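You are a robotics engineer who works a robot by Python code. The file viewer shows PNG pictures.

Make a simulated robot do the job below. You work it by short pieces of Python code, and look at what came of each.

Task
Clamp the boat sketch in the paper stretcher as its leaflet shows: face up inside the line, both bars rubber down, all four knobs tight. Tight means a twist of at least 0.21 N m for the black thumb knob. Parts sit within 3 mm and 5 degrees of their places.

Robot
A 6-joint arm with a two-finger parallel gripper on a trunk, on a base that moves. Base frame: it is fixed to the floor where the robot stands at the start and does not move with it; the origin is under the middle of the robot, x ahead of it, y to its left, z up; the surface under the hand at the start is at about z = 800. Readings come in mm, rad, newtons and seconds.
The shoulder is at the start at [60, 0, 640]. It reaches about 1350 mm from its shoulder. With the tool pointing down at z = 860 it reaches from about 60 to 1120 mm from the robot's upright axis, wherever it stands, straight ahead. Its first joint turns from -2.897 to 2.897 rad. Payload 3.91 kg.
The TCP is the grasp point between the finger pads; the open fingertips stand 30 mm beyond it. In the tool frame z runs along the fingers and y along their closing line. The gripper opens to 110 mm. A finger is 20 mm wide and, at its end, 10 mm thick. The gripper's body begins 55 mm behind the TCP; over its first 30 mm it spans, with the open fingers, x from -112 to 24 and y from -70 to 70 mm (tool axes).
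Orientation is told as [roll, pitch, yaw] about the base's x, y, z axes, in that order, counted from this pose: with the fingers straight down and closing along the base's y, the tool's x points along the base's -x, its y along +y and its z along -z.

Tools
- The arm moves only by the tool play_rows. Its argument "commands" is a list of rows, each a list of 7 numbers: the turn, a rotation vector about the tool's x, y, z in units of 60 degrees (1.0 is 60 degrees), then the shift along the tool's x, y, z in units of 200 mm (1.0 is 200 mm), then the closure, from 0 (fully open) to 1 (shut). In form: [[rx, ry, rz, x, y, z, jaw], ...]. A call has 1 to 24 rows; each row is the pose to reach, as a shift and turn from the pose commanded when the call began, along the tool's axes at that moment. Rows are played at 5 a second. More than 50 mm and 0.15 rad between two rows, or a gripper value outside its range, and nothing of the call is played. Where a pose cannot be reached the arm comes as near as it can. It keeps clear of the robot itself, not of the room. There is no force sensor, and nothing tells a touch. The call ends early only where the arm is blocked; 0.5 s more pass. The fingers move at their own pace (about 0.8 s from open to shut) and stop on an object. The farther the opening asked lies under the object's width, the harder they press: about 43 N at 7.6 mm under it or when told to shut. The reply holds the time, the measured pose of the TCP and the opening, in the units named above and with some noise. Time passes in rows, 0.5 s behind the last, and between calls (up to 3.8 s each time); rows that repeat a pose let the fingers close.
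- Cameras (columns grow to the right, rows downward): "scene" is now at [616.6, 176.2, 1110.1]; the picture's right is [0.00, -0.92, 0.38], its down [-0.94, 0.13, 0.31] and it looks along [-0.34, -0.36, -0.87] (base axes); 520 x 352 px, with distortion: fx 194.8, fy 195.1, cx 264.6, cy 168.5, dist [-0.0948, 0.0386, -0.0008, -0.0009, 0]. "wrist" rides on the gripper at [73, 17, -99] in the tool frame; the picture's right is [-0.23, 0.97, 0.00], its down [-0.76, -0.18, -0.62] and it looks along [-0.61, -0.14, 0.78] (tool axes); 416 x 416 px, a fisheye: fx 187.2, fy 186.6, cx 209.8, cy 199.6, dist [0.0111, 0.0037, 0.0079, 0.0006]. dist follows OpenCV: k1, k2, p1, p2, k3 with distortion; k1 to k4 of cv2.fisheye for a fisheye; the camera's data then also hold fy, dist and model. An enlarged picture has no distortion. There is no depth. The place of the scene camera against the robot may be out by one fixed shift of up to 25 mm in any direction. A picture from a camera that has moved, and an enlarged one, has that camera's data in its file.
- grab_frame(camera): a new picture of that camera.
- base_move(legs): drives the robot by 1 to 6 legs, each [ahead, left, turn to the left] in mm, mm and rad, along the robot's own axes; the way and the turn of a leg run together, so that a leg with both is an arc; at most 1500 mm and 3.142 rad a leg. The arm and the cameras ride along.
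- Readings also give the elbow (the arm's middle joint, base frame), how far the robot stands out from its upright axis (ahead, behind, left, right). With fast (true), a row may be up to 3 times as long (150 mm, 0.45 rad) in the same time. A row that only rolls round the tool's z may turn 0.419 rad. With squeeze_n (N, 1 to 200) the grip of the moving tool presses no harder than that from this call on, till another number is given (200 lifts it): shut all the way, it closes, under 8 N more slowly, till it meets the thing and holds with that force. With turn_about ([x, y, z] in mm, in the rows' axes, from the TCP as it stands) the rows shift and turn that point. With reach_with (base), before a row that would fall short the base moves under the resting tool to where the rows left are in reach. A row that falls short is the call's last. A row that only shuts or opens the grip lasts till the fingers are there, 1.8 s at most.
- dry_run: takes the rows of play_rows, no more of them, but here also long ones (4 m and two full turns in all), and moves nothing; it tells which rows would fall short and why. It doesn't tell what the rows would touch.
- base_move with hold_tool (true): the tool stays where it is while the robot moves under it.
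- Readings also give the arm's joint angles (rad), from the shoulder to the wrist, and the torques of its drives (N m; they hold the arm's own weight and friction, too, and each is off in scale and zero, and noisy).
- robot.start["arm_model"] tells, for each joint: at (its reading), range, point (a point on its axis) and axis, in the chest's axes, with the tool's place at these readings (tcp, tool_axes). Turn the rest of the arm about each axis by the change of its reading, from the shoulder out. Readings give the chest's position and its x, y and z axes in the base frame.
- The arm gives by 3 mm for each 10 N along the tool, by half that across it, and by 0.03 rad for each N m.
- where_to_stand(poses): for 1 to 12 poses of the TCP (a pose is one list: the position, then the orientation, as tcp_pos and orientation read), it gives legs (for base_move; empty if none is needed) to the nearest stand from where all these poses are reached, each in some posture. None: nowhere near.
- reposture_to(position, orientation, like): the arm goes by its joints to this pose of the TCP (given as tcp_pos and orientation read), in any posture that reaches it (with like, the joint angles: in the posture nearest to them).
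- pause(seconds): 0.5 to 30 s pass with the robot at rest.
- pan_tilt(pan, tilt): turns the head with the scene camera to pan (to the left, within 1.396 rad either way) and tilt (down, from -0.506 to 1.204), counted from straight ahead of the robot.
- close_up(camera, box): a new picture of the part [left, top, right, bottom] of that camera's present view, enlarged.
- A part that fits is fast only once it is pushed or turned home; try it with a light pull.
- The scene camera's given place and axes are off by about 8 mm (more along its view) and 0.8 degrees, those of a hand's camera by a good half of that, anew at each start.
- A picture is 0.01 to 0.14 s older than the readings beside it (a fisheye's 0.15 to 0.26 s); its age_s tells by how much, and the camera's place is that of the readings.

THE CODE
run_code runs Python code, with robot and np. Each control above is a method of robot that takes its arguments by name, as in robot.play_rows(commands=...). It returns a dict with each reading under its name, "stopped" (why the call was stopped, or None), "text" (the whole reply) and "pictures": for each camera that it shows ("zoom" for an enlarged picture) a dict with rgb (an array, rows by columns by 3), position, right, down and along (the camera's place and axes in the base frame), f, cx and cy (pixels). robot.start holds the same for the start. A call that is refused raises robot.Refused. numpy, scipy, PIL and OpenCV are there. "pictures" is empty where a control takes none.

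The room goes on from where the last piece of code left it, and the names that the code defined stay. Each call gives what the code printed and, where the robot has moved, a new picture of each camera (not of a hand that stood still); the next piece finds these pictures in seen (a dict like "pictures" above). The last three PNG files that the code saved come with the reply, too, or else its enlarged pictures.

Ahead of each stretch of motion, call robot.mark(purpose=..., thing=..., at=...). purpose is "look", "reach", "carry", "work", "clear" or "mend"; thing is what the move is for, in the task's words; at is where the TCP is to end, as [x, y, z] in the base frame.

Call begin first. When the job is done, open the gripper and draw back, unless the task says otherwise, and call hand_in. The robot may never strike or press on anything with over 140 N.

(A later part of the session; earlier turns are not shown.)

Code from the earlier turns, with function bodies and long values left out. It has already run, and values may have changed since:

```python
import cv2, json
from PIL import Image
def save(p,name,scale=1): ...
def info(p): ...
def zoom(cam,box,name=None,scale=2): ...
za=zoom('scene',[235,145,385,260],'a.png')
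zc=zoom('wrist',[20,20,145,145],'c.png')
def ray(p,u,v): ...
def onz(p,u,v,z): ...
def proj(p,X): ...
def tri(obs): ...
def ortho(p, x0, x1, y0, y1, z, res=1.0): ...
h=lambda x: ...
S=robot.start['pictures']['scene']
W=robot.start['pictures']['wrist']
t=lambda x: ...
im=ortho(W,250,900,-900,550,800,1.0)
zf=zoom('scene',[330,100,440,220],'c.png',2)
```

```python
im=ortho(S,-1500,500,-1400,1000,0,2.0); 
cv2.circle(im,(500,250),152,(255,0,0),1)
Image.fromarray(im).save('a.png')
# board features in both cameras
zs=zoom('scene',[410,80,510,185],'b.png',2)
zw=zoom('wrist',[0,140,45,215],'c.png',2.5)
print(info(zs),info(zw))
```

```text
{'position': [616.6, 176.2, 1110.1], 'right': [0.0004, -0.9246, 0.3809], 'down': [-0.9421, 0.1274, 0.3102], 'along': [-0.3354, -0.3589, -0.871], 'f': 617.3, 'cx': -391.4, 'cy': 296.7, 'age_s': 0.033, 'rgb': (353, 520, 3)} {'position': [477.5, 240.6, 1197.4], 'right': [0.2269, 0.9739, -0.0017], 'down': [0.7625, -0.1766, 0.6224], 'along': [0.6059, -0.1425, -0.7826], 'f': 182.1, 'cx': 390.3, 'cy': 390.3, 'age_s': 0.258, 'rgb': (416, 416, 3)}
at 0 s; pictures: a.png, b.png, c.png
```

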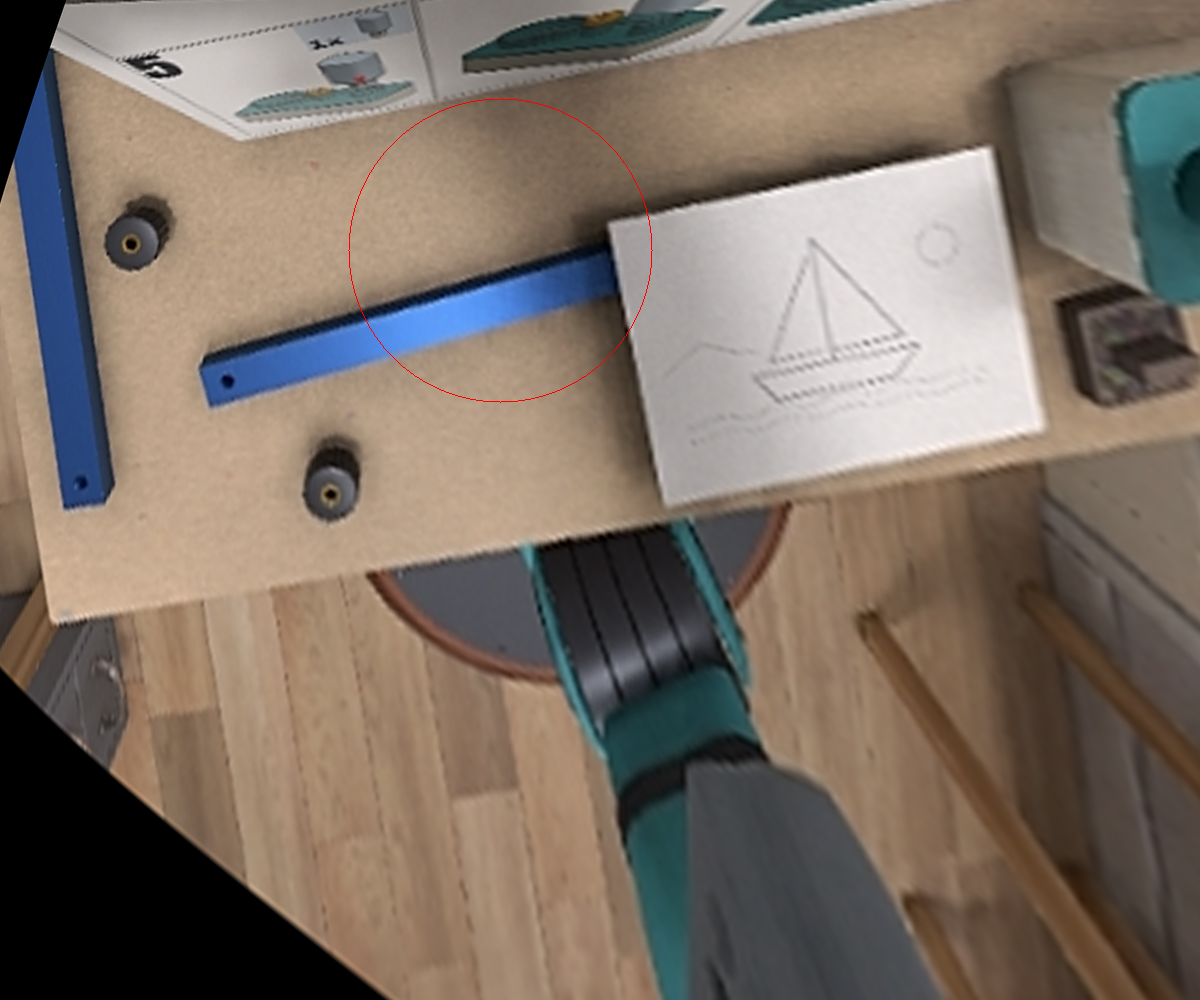

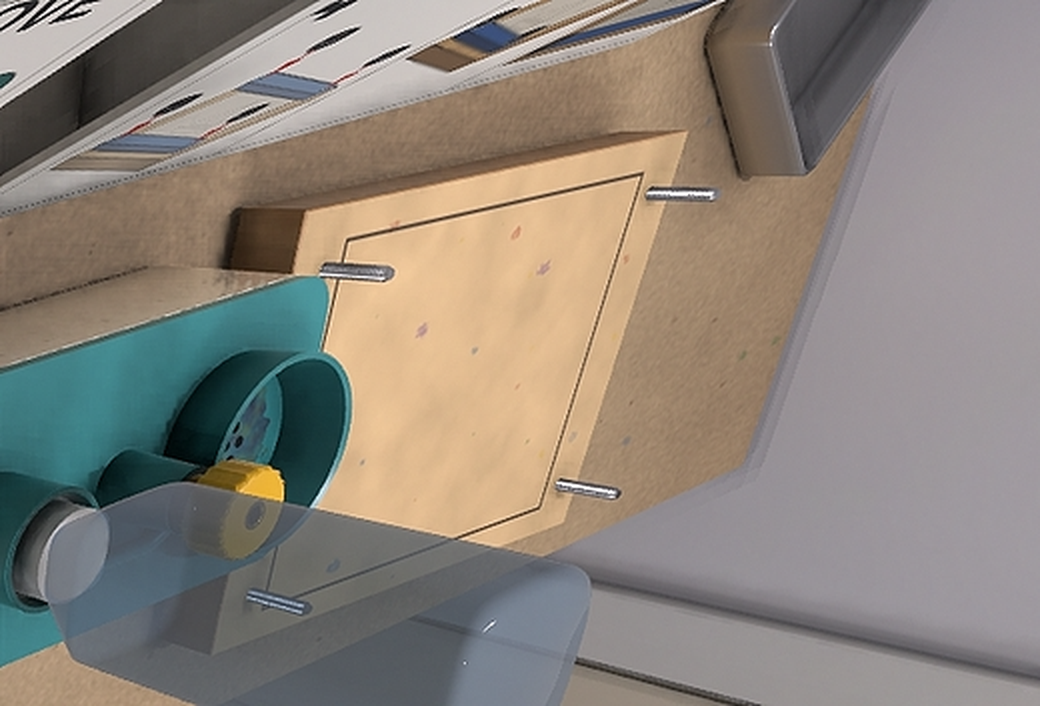

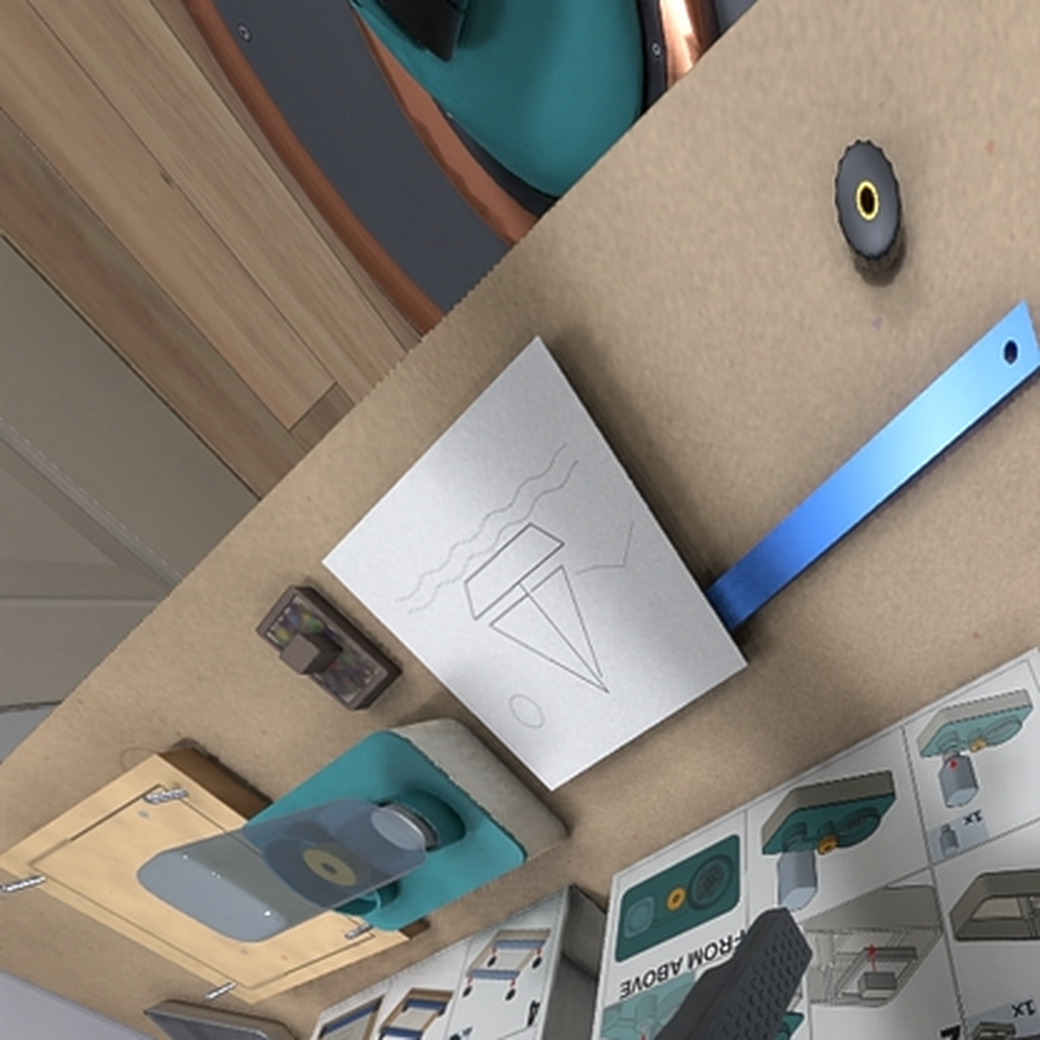

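```python
al=np.radians(10.3)
def uv(P):
    P=np.asarray(P,float); return np.stack([P[...,0]*np.cos(al)+P[...,1]*np.sin(al),-P[...,0]*np.sin(al)+P[...,1]*np.cos(al),P[...,2]],-1)
def xy(u,v,z): return np.array([u*np.cos(al)-v*np.sin(al),u*np.sin(al)+v*np.cos(al),z])
g=lambda x:(x-0.75)/2.5
for n,a,b in [('stud FR tip',(718,194),(207,996)),('stud FR foot',(648,195),(233,987)),('stud NR foot',(557,485),(44,880)),('stud NL foot',(248,597),(186,793)),('stud FL foot',(322,270),(370,928)),('board NL top',(214,652),(159,754)),('board FR top',(686,131),(250,1001)),('board FL top',(305,210),(405,937)),('board FL bot',(234,209),(425,927))]:
    X,e=tri([(zs,h(a[0]),h(a[1])),(zw,g(b[0]),g(b[1]))]); print(n,X,uv(X),e)
for z in (790,):
  for n,a in [('board FL bot',(234,209)),('table NR',(746,464)),('table edge',(545,557)),('table R',(868,95))]: print(n,uv(onz(zs,h(a[0]),h(a[1]),z)))
for n,a in [('FL top',(305,210)),('FR top',(686,131)),('NR top',(565,524)),('NL top',(214,652)),('line FL',(346,240)),('line FR',(642,173)),('line NR',(541,506)),('line NL',(264,608)),('sFL',(322,270)),('sFR',(648,195)),('sNR',(557,485)),('sNL',(248,597))]: print(n,uv(onz(zs,h(a[0]),h(a[1]),820)))
print('bottle top',uv(tri([(zf,h(932),h(432)),(zw,g(225),g(869))])[0]))
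for n,a in [('table NL',(92,332)),('edge',(236,270)),('edge',(350,218))]: print(n,uv(onz(S,*a,790)))
print('leaf1 BL',uv(onz(S,123,182,790)),uv(onz(W,232,83,790)),'leaf2 BL',uv(onz(S,368,114,790)))
```

```text
stud FR tip [ 599.6 -609.4  844.5] [ 481.  -706.8  844.5] [3.6, 3.6]
stud FR foot [ 599.9 -595.9  830.4] [ 483.7 -693.6  830.4] [1.6, 1.6]
stud NR foot [ 470.  -617.1  827.6] [ 352.1 -691.2  827.6] [2.3, 2.3]
stud NL foot [ 443.8 -398.6  826.4] [ 365.3 -471.6  826.4] [2.6, 2.6]
stud FL foot [ 575.6 -383.4  827.5] [ 497.8 -480.2  827.5] [1.7, 1.7]
board NL top [ 417.8 -393.7  821.1] [ 340.7 -462.1  821.1] [4.1, 4.1]
board FR top [ 624.6 -631.   820. ] [ 501.7 -732.6  820. ] [4.0, 4.0]
board FL top [ 596.  -382.5  815.7] [ 518.  -482.9  815.7] [3.2, 3.2]
board FL bot [ 596.3 -381.5  794.1] [ 518.4 -481.9  794.1] [1.4, 1.4]
board FL bot [ 516.8 -491.6  790. ]
table NR [  265.4 -1011.2   790. ]
table edge [ 268.  -807.2  790. ]
table R [  474.4 -1006.5   790. ]
FL top [ 519.6 -481.2  820. ]
FR top [ 501.7 -743.3  820. ]
NR top [ 317.4 -736.   820. ]
NL top [ 337.1 -472.4  820. ]
line FL [ 502.7 -510.1  820. ]
line FR [ 489.1 -715.9  820. ]
line NR [ 335.1 -708.3  820. ]
line NL [ 348.3 -501.9  820. ]
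sFL [ 493.8 -498.4  820. ]
sFR [ 477.7 -726.3  820. ]
sNR [ 343.2 -717.8  820. ]
sNL [ 357.7 -489.2  820. ]
bottle top [ 447.3 -318.   952.2]
table NL [288.3 337.1 790. ]
edge [280.3  63.4 790. ]
edge [ 274.4 -260.3  790. ]
leaf1 BL [543.9 180.5 790. ] [548.4 184.5 790. ] leaf2 BL [ 542.7 -310.2  790. ]
at 0 s; pictures: none, as the robot has not moved
```

```python
from scipy.spatial.transform import Rotation as Rot, Slerp
from scipy.optimize import least_squares
AM=robot.start['arm_model']
R0=np.diag([-1.,1,-1])
def ori2R(o): return Rot.from_euler('xyz',o).as_matrix()@R0
def R2ori(R): return Rot.from_matrix(R@R0).as_euler('xyz')
def fk_chest(q):
    R=np.eye(3); t=np.zeros(3); pts=[]
    for i in range(7):
        a=np.array(AM['axis'][i]); p=np.array(AM['point'][i]); pts.append(R@p+t)
        if np.linalg.norm(a)<0.5: continue
        Ri=Rot.from_rotvec(a/np.linalg.norm(a)*(q[i]-AM['at'][i])).as_matrix()
        t=t+R@(p-Ri@p); R=R@Ri
    return R@np.array(AM['tcp'])+t, R@Rot.from_matrix(np.array(AM['tool_axes']).T).as_matrix(), pts
def Rz(a): return Rot.from_euler('z',a).as_matrix()
def fk(q,base):
    p,R,pts=fk_chest(q); B=Rz(base[2]); o=np.array([base[0],base[1],0])+B@np.array([60.8,0,638.7])
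    return B@p+o,B@R,[B@x+o for x in pts]
idx=[0,1,3,4,5,6]
def ik(P,R,q0,base):
    def f(x):
        q=np.zeros(7); q[idx]=x; p,r,_=fk(q,base)
        return np.r_[p-P,200*Rot.from_matrix(r@R.T).as_rotvec()]
    s=least_squares(f,np.array(q0)[idx],method='lm'); q=np.zeros(7); q[idx]=s.x
    return q,np.linalg.norm(s.fun)
def simpath(poses,q0,base,n=12,verbose=True):
    q=np.array(q0,float); P0,Rr,_=fk(q,base); rng=np.array(AM['range'])
    for P,R in poses:
        sl=Slerp([0,1],Rot.from_matrix([Rr,R])); worst=9; mx=0; m6=9
        for s in np.linspace(0,1,n+1)[1:]:
            qn,e=ik(P0+(P-P0)*s,sl(s).as_matrix(),q,base); mx=max(mx,np.abs(qn-q).max()); q=qn
            worst=min(worst,np.minimum(q-rng[:,0],rng[:,1]-q)[idx].min()); m6=min(m6,abs(q[5]))
        if verbose: print(np.round(uv(P)),np.round(q,2).tolist(),'err %.1f margin %.2f step %.2f min|q6| %.2f'%(e,worst,mx,m6))
        P0,Rr=P,R
    return q
def Rdown(yaw): return Rz(yaw)@R0
def Rhor(az,yup=True,pitch=0):
    z=np.array([np.cos(az)*np.cos(pitch),np.sin(az)*np.cos(pitch),-np.sin(pitch)])
    left=np.array([-np.sin(az),np.cos(az),0]); x=left if yup else -left
    return np.c_[x,np.cross(z,x),z]
q0=robot.start['joint angles']
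print(fk(q0,[0,0,0])[:2])
for hd in (-66,-55):
  b=xy(-210,-340,0); base=[b[0],b[1],np.radians(hd)]
  print('base',base,'cam',uv(b+Rz(base[2])@[616,176,1110]),'tcp',uv(fk(q0,base)[0]))
  for yup in (True,False):
    print('yup',yup)
    ap=np.radians(12); ab=np.radians(7)
    simpath([(xy(250,-300,1000),Rhor(ap,yup,0.8)),(xy(250,-111,850),Rhor(ap,yup)),(xy(315,-111,817),Rhor(ap,yup)),(xy(290,-150,1000),Rhor(ap,yup)),(xy(290,-400,1020),Rhor(ap,yup)),(xy(290,-605,950),Rhor(ab,yup)),(xy(310,-605,830),Rhor(ab,yup)),(xy(250,-605,850),Rhor(ab,yup)),(xy(360,-605,900),Rdown(ab))],q0,base)
```

```text
(array([ 545.1,  223.1, 1100.4]), array([[-1.,  0.,  0.],
       [ 0.,  1.,  0.],
       [-0.,  0., -1.]]))
base [np.float64(-145.82310482648487), np.float64(-372.0693780718376), np.float64(-1.1519173063162575)] cam [ 106.9 -896.8 1110. ] tcp [ 135.9 -816.8 1100.4]
yup True
[ 250. -300. 1000.] [-1.63, -0.47, 0.0, 2.2, -0.29, 0.68, 1.99] err 0.0 margin 0.36 step 0.26 min|q6| 0.68
[ 250. -111.  850.] [-2.19, -0.12, 0.0, 2.54, -2.18, 1.11, 4.15] err 0.0 margin -1.14 step 0.27 min|q6| 0.48
[ 315. -111.  817.] [-2.07, 0.01, 0.0, 2.5, -2.32, 1.11, 4.27] err 0.0 margin -1.27 step 0.01 min|q6| 1.11
[ 290. -150. 1000.] [-2.04, -0.3, 0.0, 2.37, -2.1, 0.81, 3.85] err 0.0 margin -1.24 step 0.04 min|q6| 0.81
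[ 290. -400. 1020.] [-1.3, -0.5, 0.0, 2.45, -3.31, 0.39, 4.87] err 0.0 margin -1.87 step 0.20 min|q6| 0.39
[ 290. -605.  950.] [-0.72, -0.31, 0.0, 2.47, -3.97, 0.79, 5.37] err 0.0 margin -2.37 step 0.11 min|q6| 0.41
[ 310. -605.  830.] [-0.76, -0.1, 0.0, 2.58, -3.77, 1.01, 5.08] err 0.0 margin -2.34 step 0.03 min|q6| 0.80
[ 250. -605.  850.] [-0.65, -0.22, 0.0, 2.64, -3.91, 1.0, 5.19] err 0.0 margin -2.19 step 0.01 min|q6| 1.00
[ 360. -605.  900.] [-0.97, 0.02, 0.0, 1.86, -6.28, 1.26, 5.98] err 0.0 margin -3.42 step 0.23 min|q6| 0.84
yup False
[ 250. -300. 1000.] [-1.63, -0.47, 0.0, 2.2, -0.29, 0.68, -1.15] err 0.0 margin 0.36 step 0.20 min|q6| 0.68
[ 250. -111.  850.] [-2.19, -0.12, 0.0, 2.54, -2.18, 1.11, 1.0] err 0.0 margin 0.02 step 0.27 min|q6| 0.48
[ 315. -111.  817.] [-2.07, 0.01, 0.0, 2.5, -2.32, 1.11, 1.13] err 0.0 margin 0.02 step 0.01 min|q6| 1.11
[ 290. -150. 1000.] [-2.04, -0.3, 0.0, 2.37, -2.1, 0.81, 0.71] err 0.0 margin 0.08 step 0.04 min|q6| 0.81
[ 290. -400. 1020.] [-1.3, -0.5, 0.0, 2.45, -3.31, 0.39, 1.73] err 0.0 margin -0.44 step 0.20 min|q6| 0.39
[ 290. -605.  950.] [-0.72, -0.31, 0.0, 2.47, -3.97, 0.79, 2.23] err 0.0 margin -1.11 step 0.11 min|q6| 0.41
[ 310. -605.  830.] [-0.76, -0.1, 0.0, 2.58, -3.77, 1.01, 1.94] err 0.0 margin -1.09 step 0.03 min|q6| 0.80
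[ 250. -605.  850.] [-0.65, -0.22, 0.0, 2.64, -3.91, 1.0, 2.05] err 0.0 margin -1.05 step 0.01 min|q6| 1.00
[ 360. -605.  900.] [-0.97, 0.02, 0.0, 1.86, -3.14, -1.26, 2.84] err 0.0 margin -1.04 step 0.69 min|q6| 0.10
base [np.float64(-145.82310482648487), np.float64(-372.0693780718376), np.float64(-0.9599310885968813)] cam [ 207.3 -826.1 1110. ] tcp [ 220.5 -742.  1100.4]
yup True
[ 250. -300. 1000.] [-1.43, -0.5, 0.0, 2.22, -0.29, 0.69, 1.99] err 0.0 margin 0.35 step 0.27 min|q6| 0.69
[ 250. -111.  850.] [-2.01, -0.13, 0.0, 2.56, -2.16, 1.12, 4.14] err 0.0 margin -1.14 step 0.27 min|q6| 0.49
[ 315. -111.  817.] [-1.89, -0.0, 0.0, 2.51, -2.31, 1.11, 4.27] err 0.0 margin -1.26 step 0.01 min|q6| 1.11
[ 290. -150. 1000.] [-1.86, -0.32, 0.0, 2.38, -2.09, 0.82, 3.84] err 0.0 margin -1.23 step 0.04 min|q6| 0.82
[ 290. -400. 1020.] [-1.09, -0.52, 0.0, 2.47, -3.35, 0.38, 4.91] err 0.0 margin -1.91 step 0.21 min|q6| 0.38
[ 290. -605.  950.] [-0.51, -0.32, 0.0, 2.48, -4.0, 0.8, 5.4] err 0.0 margin -2.39 step 0.12 min|q6| 0.41
[ 310. -605.  830.] [-0.54, -0.11, 0.0, 2.59, -3.79, 1.02, 5.09] err 0.0 margin -2.37 step 0.03 min|q6| 0.82
[ 250. -605.  850.] [-0.43, -0.24, 0.0, 2.65, -3.94, 1.01, 5.21] err 0.0 margin -2.21 step 0.01 min|q6| 1.01
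[ 360. -605.  900.] [-0.77, 0.01, 0.0, 1.88, -6.28, 1.25, 5.97] err 0.0 margin -3.42 step 0.23 min|q6| 0.86
yup False
[ 250. -300. 1000.] [-1.43, -0.5, 0.0, 2.22, -0.29, 0.69, -1.15] err 0.0 margin 0.35 step 0.19 min|q6| 0.69
[ 250. -111.  850.] [-2.01, -0.13, 0.0, 2.56, -2.16, 1.12, 1.0] err 0.0 margin 0.01 step 0.27 min|q6| 0.49
[ 315. -111.  817.] [-1.89, -0.0, 0.0, 2.51, -2.31, 1.11, 1.12] err 0.0 margin 0.01 step 0.01 min|q6| 1.11
[ 290. -150. 1000.] [-1.86, -0.32, 0.0, 2.38, -2.09, 0.82, 0.7] err 0.0 margin 0.06 step 0.04 min|q6| 0.82
[ 290. -400. 1020.] [-1.09, -0.52, 0.0, 2.47, -3.35, 0.38, 1.77] err 0.0 margin -0.49 step 0.21 min|q6| 0.38
[ 290. -605.  950.] [-0.51, -0.32, 0.0, 2.48, -4.0, 0.8, 2.25] err 0.0 margin -1.14 step 0.12 min|q6| 0.41
[ 310. -605.  830.] [-0.54, -0.11, 0.0, 2.59, -3.79, 1.02, 1.95] err 0.0 margin -1.12 step 0.03 min|q6| 0.82
[ 250. -605.  850.] [-0.43, -0.24, 0.0, 2.65, -3.94, 1.01, 2.07] err 0.0 margin -1.08 step 0.01 min|q6| 1.01
[ 360. -605.  900.] [-0.77, 0.01, 0.0, 1.88, -3.14, -1.25, 2.83] err 0.0 margin -0.99 step 0.35 min|q6| 0.10
at 0 s; pictures: none, as the robot has not moved
```

```python
b=xy(-325,-370,0); base=[b[0],b[1],np.radians(12)]
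print('base',base,'cam',uv(b+Rz(base[2])@[616,176,1110]),'tcp',uv(fk(q0,base)[0]))
ap=np.radians(12); ab=np.radians(7)
for yup in (True,False):
    q,e=ik(xy(250,-111,860),Rhor(ap,yup),[-0.7,-0.1,0,2.5,0.8,-1.1,1.1 if yup else -2.0],base); print(yup,np.round(q,2).tolist(),e)
    simpath([(xy(270,-111,817),Rhor(ap,yup)),(xy(315,-111,817),Rhor(ap,yup)),(xy(290,-150,950),Rhor(ap,yup)),(xy(270,-370,990),Rhor(ap,yup)),(xy(290,-605,930),Rhor(ab,yup)),(xy(295,-605,822),Rhor(ab,yup)),(xy(260,-605,830),Rhor(ab,yup))],q,base)
simpath([(xy(490,295,810),Rdown(1.7)),(xy(450,250,950),Rdown(1.7)),(xy(505,244,810),Rdown(0.2)),(xy(480,-720,860),Rdown(0.1))],q0,base)
# keep detailed scene views of the loose parts before the base leaves
keep={}
keep['s_k1']=zoom('scene',[50,195,135,253]); keep['s_k2']=zoom('scene',[120,235,205,293]); keep['s_b2']=zoom('scene',[45,255,130,313],'a.png')
keep['s_pl']=zoom('scene',[215,170,300,228],'b.png'); keep['w_left']=zoom('wrist',[230,20,310,110],'c.png',2.5)
```

```text
base [np.float64(-253.60581773535165), np.float64(-422.1481839482241), np.float64(0.20943951023931956)] cam [ 285.5 -175.8 1110. ] tcp [ 213.3 -130.8 1100.4]
True [-0.65, -0.08, 0.0, 2.49, 0.8, -1.01, 1.07] 2.9596369564917705e-13
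[ 270. -111.  817.] [-0.62, 0.02, 0.0, 2.49, 0.72, -1.07, 1.17] err 0.0 margin 0.07 step 0.01 min|q6| 1.01
[ 315. -111.  817.] [-0.56, 0.07, 0.0, 2.43, 0.66, -1.04, 1.19] err 0.0 margin 0.08 step 0.01 min|q6| 1.04
[ 290. -150.  950.] [-0.51, -0.18, 0.0, 2.37, 0.77, -0.78, 0.97] err 0.0 margin 0.14 step 0.02 min|q6| 0.78
[ 270. -370.  990.] [0.05, -0.37, 0.0, 2.44, -0.11, -0.5, 1.66] err 0.0 margin 0.13 step 0.12 min|q6| 0.50
[ 290. -605.  930.] [0.6, -0.15, 0.0, 2.39, -0.74, -0.81, 2.12] err 0.0 margin 0.12 step 0.09 min|q6| 0.51
[ 295. -605.  822.] [0.59, 0.02, 0.0, 2.48, -0.6, -1.02, 1.92] err 0.0 margin 0.08 step 0.02 min|q6| 0.83
[ 260. -605.  830.] [0.64, -0.04, 0.0, 2.53, -0.66, -1.02, 1.96] err 0.0 margin 0.04 step 0.01 min|q6| 1.02
False [-0.65, -0.08, 0.0, 2.49, 0.8, -1.01, -2.07] 4.609220825249442e-13
[ 270. -111.  817.] [-0.62, 0.02, 0.0, 2.49, 0.72, -1.07, -1.97] err 0.0 margin 0.07 step 0.01 min|q6| 1.01
[ 315. -111.  817.] [-0.56, 0.07, 0.0, 2.43, 0.66, -1.04, -1.95] err 0.0 margin 0.08 step 0.01 min|q6| 1.04
[ 290. -150.  950.] [-0.51, -0.18, 0.0, 2.37, 0.77, -0.78, -2.17] err 0.0 margin 0.14 step 0.02 min|q6| 0.78
[ 270. -370.  990.] [0.05, -0.37, 0.0, 2.44, -0.11, -0.5, -1.48] err 0.0 margin 0.13 step 0.12 min|q6| 0.50
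[ 290. -605.  930.] [0.6, -0.15, 0.0, 2.39, -0.74, -0.81, -1.02] err 0.0 margin 0.12 step 0.09 min|q6| 0.51
[ 295. -605.  822.] [0.59, 0.02, 0.0, 2.48, -0.6, -1.02, -1.22] err 0.0 margin 0.08 step 0.02 min|q6| 0.83
[ 260. -605.  830.] [0.64, -0.04, 0.0, 2.53, -0.66, -1.02, -1.19] err 0.0 margin 0.04 step 0.01 min|q6| 1.02
[490. 295. 810.] [-0.69, 0.8, 0.0, 0.87, 0.0, 1.48, -0.8] err 0.0 margin 0.44 step 0.14 min|q6| 1.41
[450. 250. 950.] [-0.68, 0.67, 0.0, 0.85, 0.0, 1.63, -0.81] err 0.0 margin 0.38 step 0.01 min|q6| 1.49
[505. 244. 810.] [-0.64, 0.75, 0.0, 0.96, 0.0, 1.43, 0.65] err 0.0 margin 0.40 step 0.12 min|q6| 1.43
[ 480. -720.  860.] [0.47, 0.42, 0.0, 1.41, -0.0, 1.31, -0.36] err 0.0 margin 0.65 step 0.18 min|q6| 1.22
at 0 s; pictures: a.png, b.png, c.png
```

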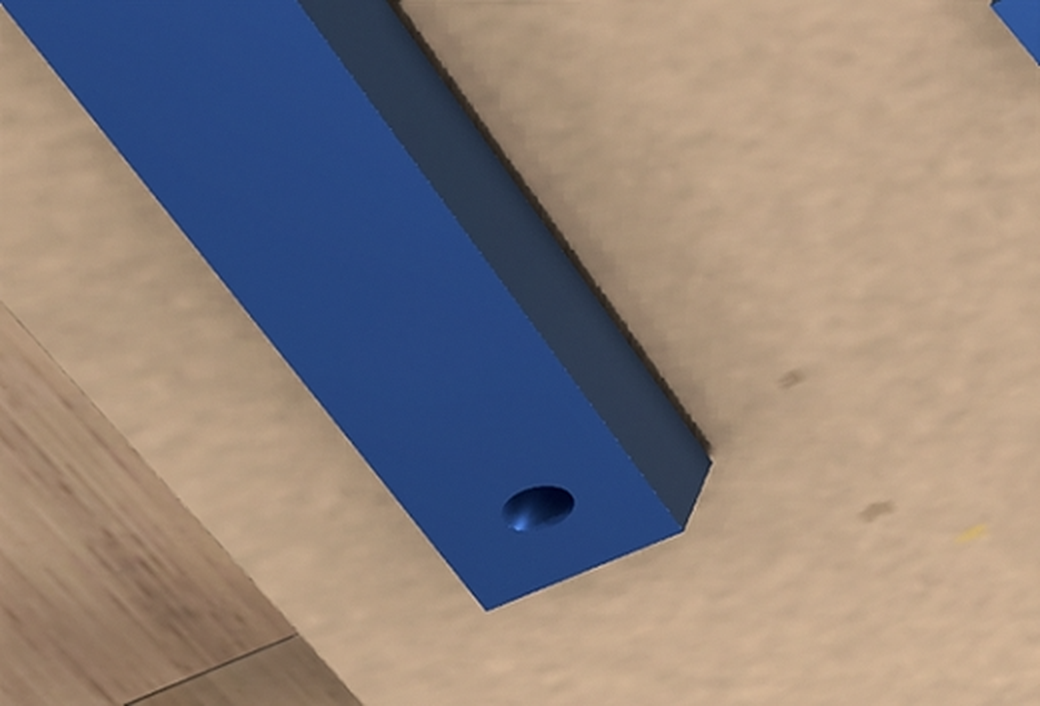

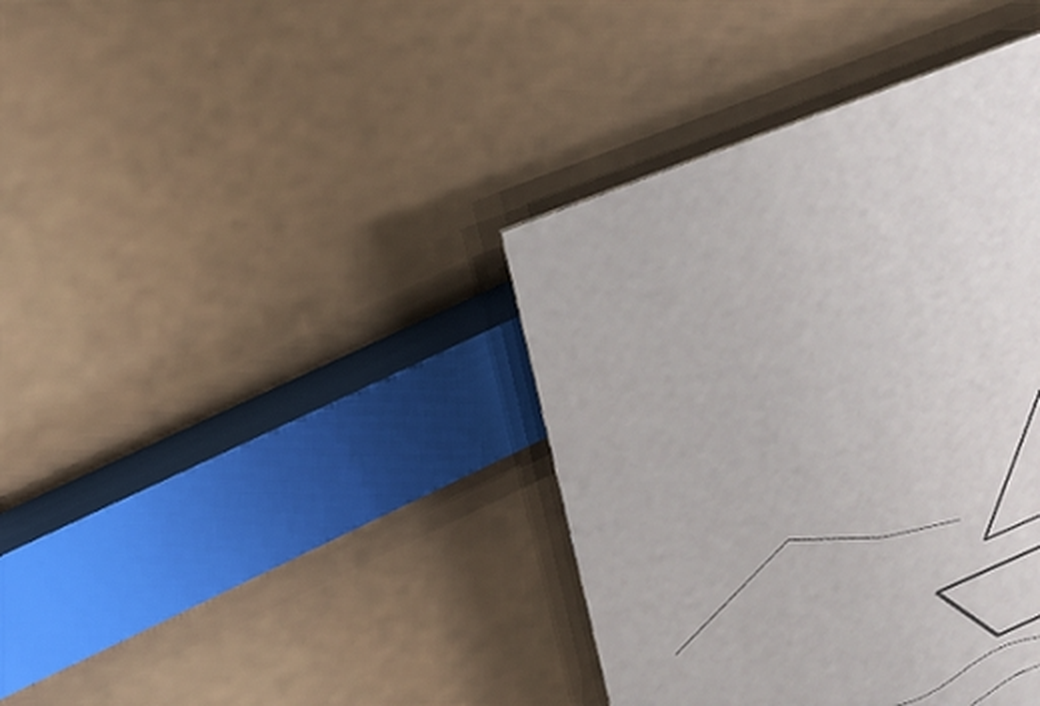

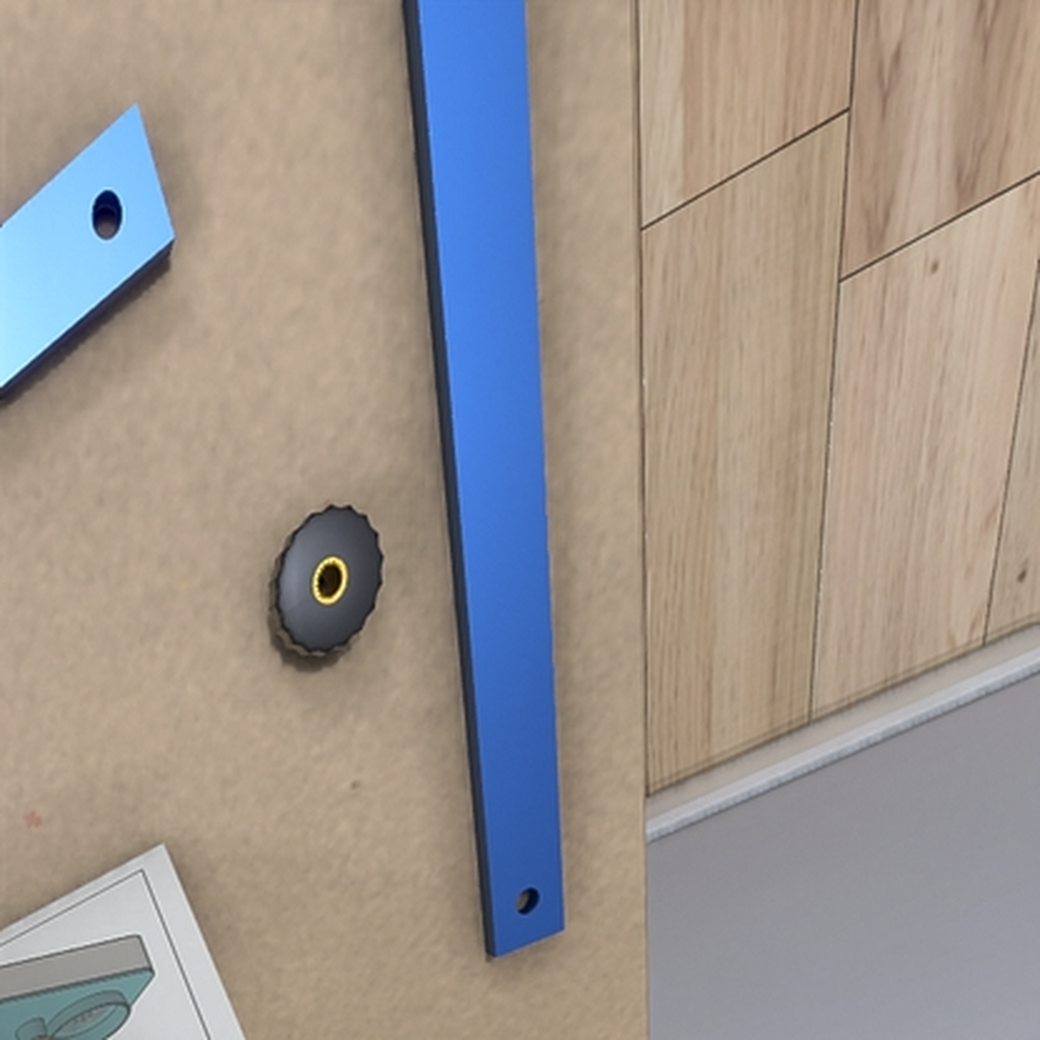

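```python
th=np.radians(12); V=np.array([[np.sin(th),-(1-np.cos(th))],[1-np.cos(th),np.sin(th)]])/th
leg=np.linalg.solve(V,[-253.6,-422.1]); print(leg)
robot.mark(purpose='reach',thing='boat sketch',at=xy(213,-131,1098).tolist())
r=robot.base_move(legs=[[float(leg[0]),float(leg[1]),float(th)]])
print(r['text']); last=r
for c,p in r['pictures'].items(): print(c,info(p))
```

```text
[-296.9 -394. ]
t: 3.2
tcp_pos: [235.2, -83.0, 1097.4]
orientation: [-0.001, 0.002, 0.22]
opening: 109.9
joint angles: [-0.431, -0.093, 0.0, 1.62, -0.002, 1.613, 0.431]
joint torques: [-0.57, -14.83, -1.06, -16.98, -0.24, -0.01, 0.39]
elbow: [-202.8, -413.3, 1232.9]
robot x, y, heading: [-251.0, -419.0, 0.221]
stands out: [666.0, 305.0, 305.0, 305.0]
chest position: [-193.5, -406.4, 639.6]
chest axes: [[0.976, 0.2176, -0.0024], [-0.2176, 0.976, -0.0007], [0.0022, 0.0012, 1.0]]
head pan, tilt: [-0.389, 0.342]
at 3 s; pictures: scene, wrist
```

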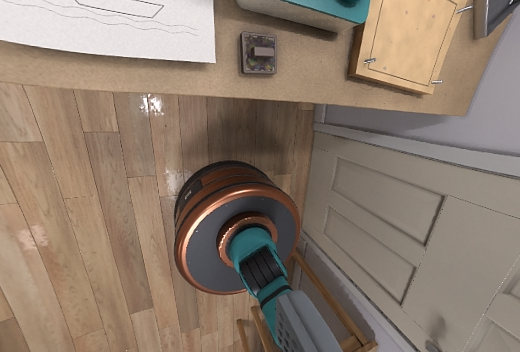

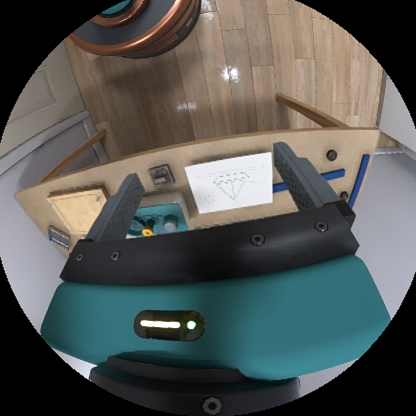

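```python
W1=r['pictures']['wrist']
robot.mark(purpose='look',thing='boat sketch and paper stretcher',at=r['tcp_pos'])
r=robot.pan_tilt(pan=-0.45,tilt=-0.3); print(r['text']); S1=r['pictures']['scene']; print(info(S1)); last=r
save(S1,'a.png',3)
w1a=zoom('wrist',[175,140,290,225],'b.png',2.5)
w1b=zoom('wrist',[40,175,125,250],'c.png',2.5)
```

```text
Traceback (most recent call last):
  File "code12", line 2, in <module>
    W1=r['pictures']['wrist']
       ~~~~~~~~~~~~~^^^^^^^^^
KeyError: 'wrist'
at 3 s; pictures: none, as the robot has not moved
```

```python
W1=seen['wrist']; S0b=seen['scene']; print(info(W1))
robot.mark(purpose='look',thing='boat sketch and paper stretcher',at=r['tcp_pos'])
r=robot.pan_tilt(pan=-0.45,tilt=-0.3); print(r['text']); last=r
def grab(cam): return robot.grab_frame(camera=cam)['pictures'][cam]
S1=grab('scene'); print(info(S1))
save(S1,'a.png',3)
w1a=zoom('wrist',[175,140,290,225],'b.png',2.5)
w1b=zoom('wrist',[40,175,125,250],'c.png',2.5)
```

```text
{'position': [159.5, -83.1, 1196.4], 'right': [0.0089, 1.0, -0.0012], 'down': [0.7832, -0.0063, 0.6217], 'along': [0.6217, -0.0065, -0.7832], 'f': 187.2, 'cx': 209.8, 'cy': 199.6, 'fy': 186.6, 'dist': [0.0111, 0.0037, 0.0079, 0.0006], 'model': 'fisheye', 'age_s': 0.255, 'rgb': (416, 416, 3)}
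t: 4.6
tcp_pos: [235.3, -82.8, 1097.4]
orientation: [-0.001, 0.002, 0.22]
opening: 109.9
joint angles: [-0.431, -0.093, 0.0, 1.62, -0.002, 1.613, 0.431]
joint torques: [0.37, -14.17, -1.12, -17.26, -0.22, -0.03, 0.38]
elbow: [-202.8, -413.3, 1232.9]
robot x, y, heading: [-250.9, -418.9, 0.221]
stands out: [700.0, 305.0, 305.0, 305.0]
chest position: [-193.5, -406.2, 639.6]
chest axes: [[0.976, 0.2175, -0.0024], [-0.2175, 0.9761, -0.0007], [0.0022, 0.0012, 1.0]]
head pan, tilt: [-0.45, -0.3]
{'position': [387.9, -98.3, 1125.7], 'right': [0.1966, -0.8782, 0.4361], 'down': [-0.9046, -0.334, -0.2648], 'along': [0.3782, -0.3424, -0.8601], 'f': 194.8, 'cx': 264.6, 'cy': 168.5, 'fy': 195.1, 'dist': [-0.0948, 0.0386, -0.0008, -0.0009, 0.0], 'model': 'radial', 'age_s': 0.028, 'rgb': (352, 520, 3)}
at 5 s; pictures: scene, wrist, a.png, b.png, c.png
```

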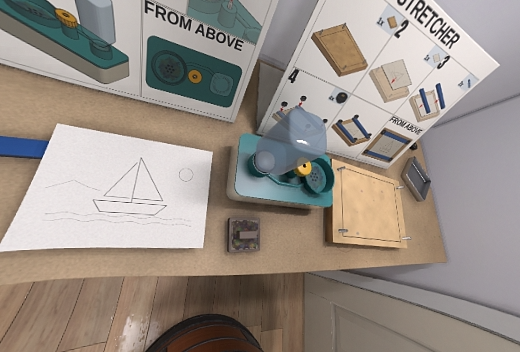

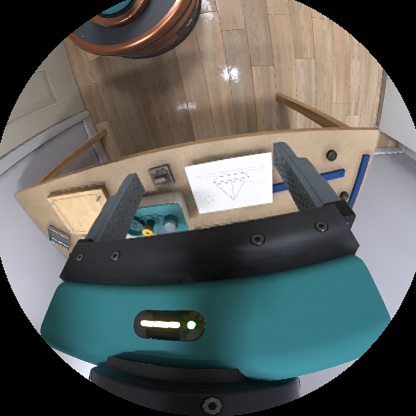

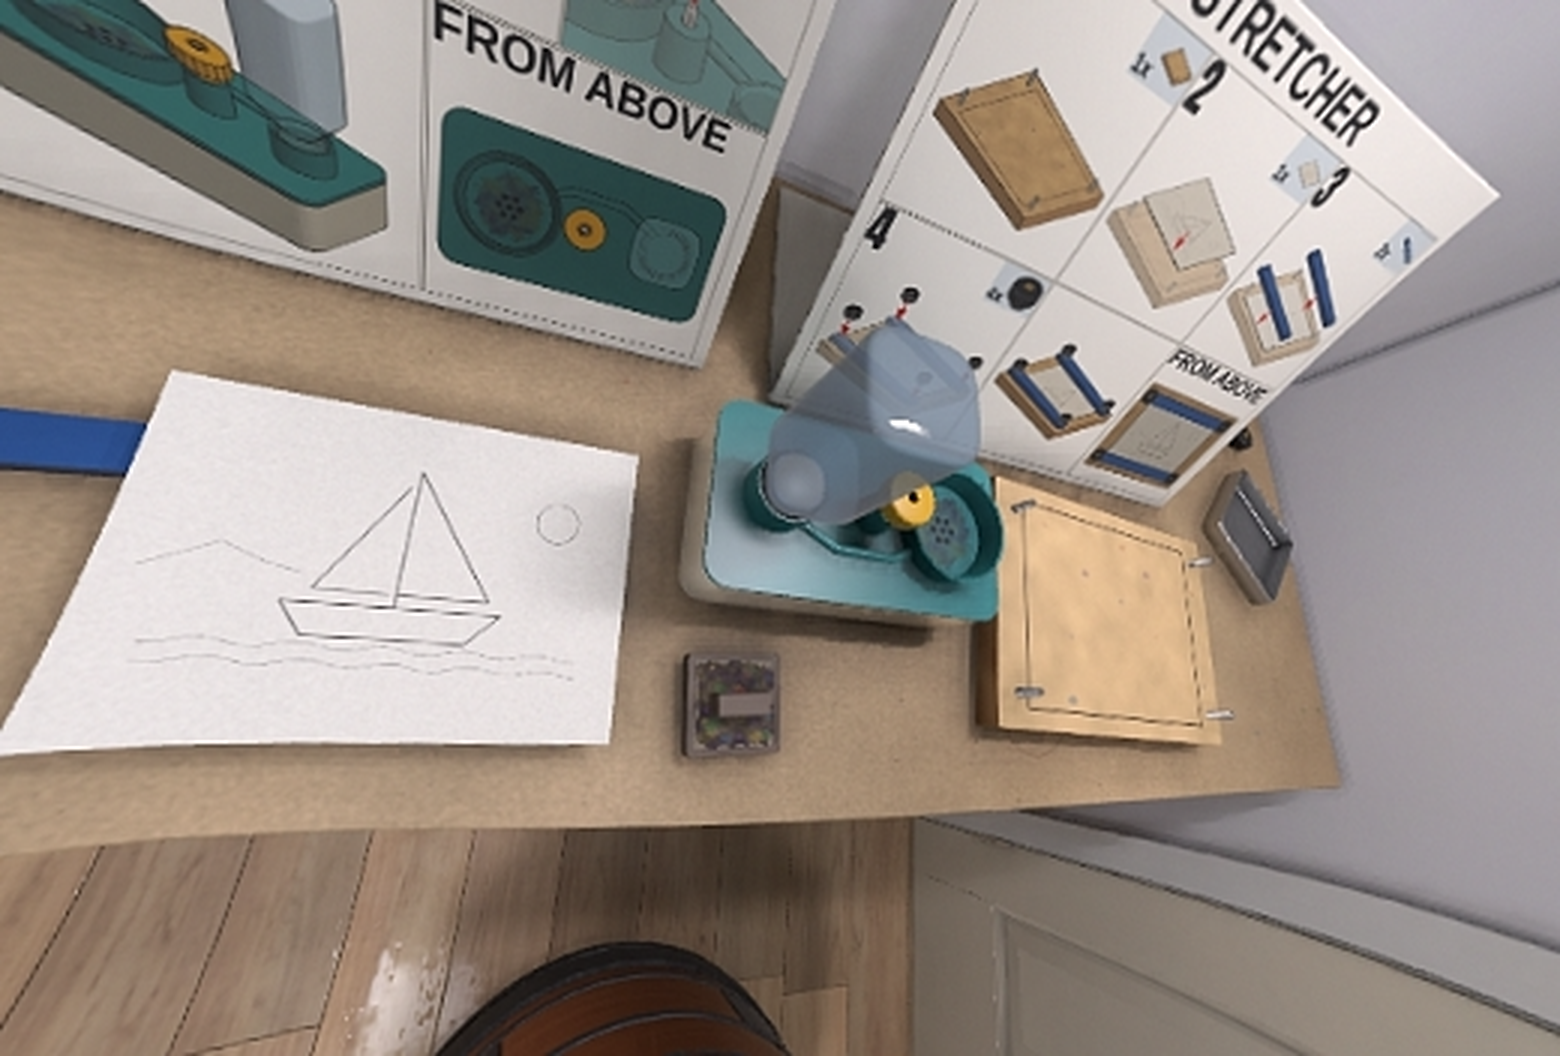

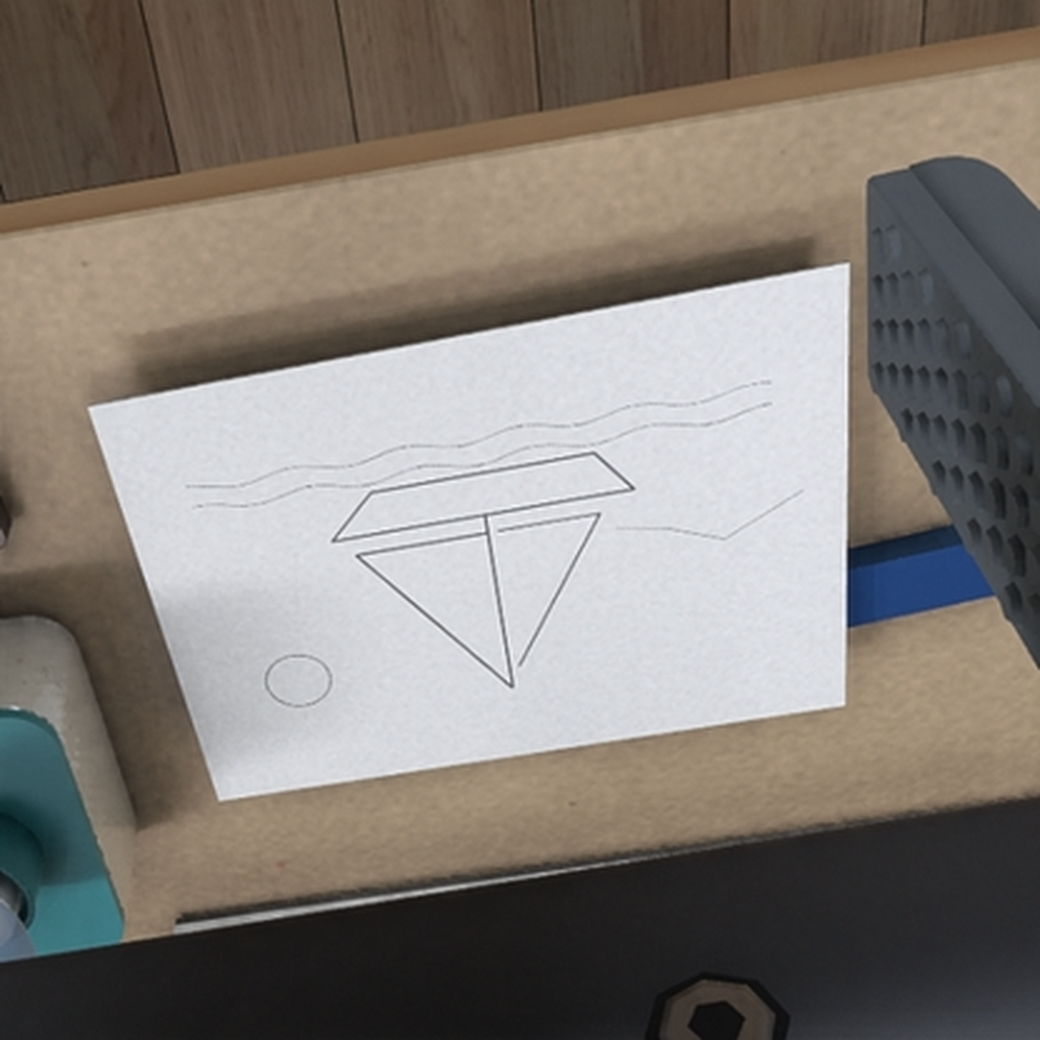

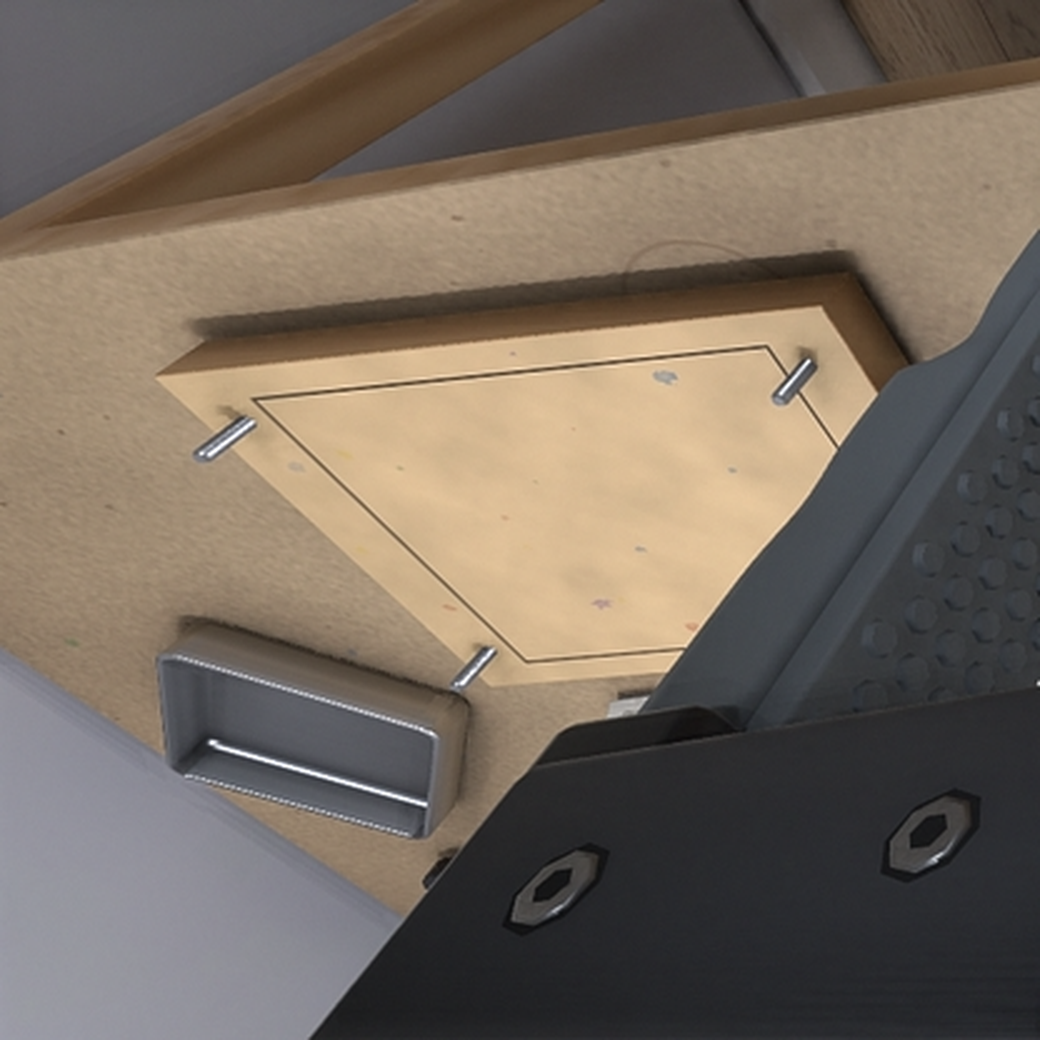

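```python
s1a=zoom('scene',[385,125,440,205],'a.png',2)
s1b=zoom('scene',[255,0,500,175],'b.png',2)
s1c=zoom('scene',[320,150,420,255],'c.png',2)
print(info(s1a),info(s1c))
```

```text
{'position': [387.9, -98.3, 1125.7], 'right': [0.1966, -0.8782, 0.4361], 'down': [-0.9046, -0.334, -0.2648], 'along': [0.3782, -0.3424, -0.8601], 'f': 811.4, 'cx': -387.8, 'cy': 191.2, 'age_s': 0.028, 'rgb': (353, 520, 3)} {'position': [387.9, -98.3, 1125.7], 'right': [0.1966, -0.8782, 0.4361], 'down': [-0.9046, -0.334, -0.2648], 'along': [0.3782, -0.3424, -0.8601], 'f': 619.3, 'cx': -91.3, 'cy': 61.2, 'age_s': 0.028, 'rgb': (353, 520, 3)}
at 5 s; pictures: a.png, b.png, c.png
```

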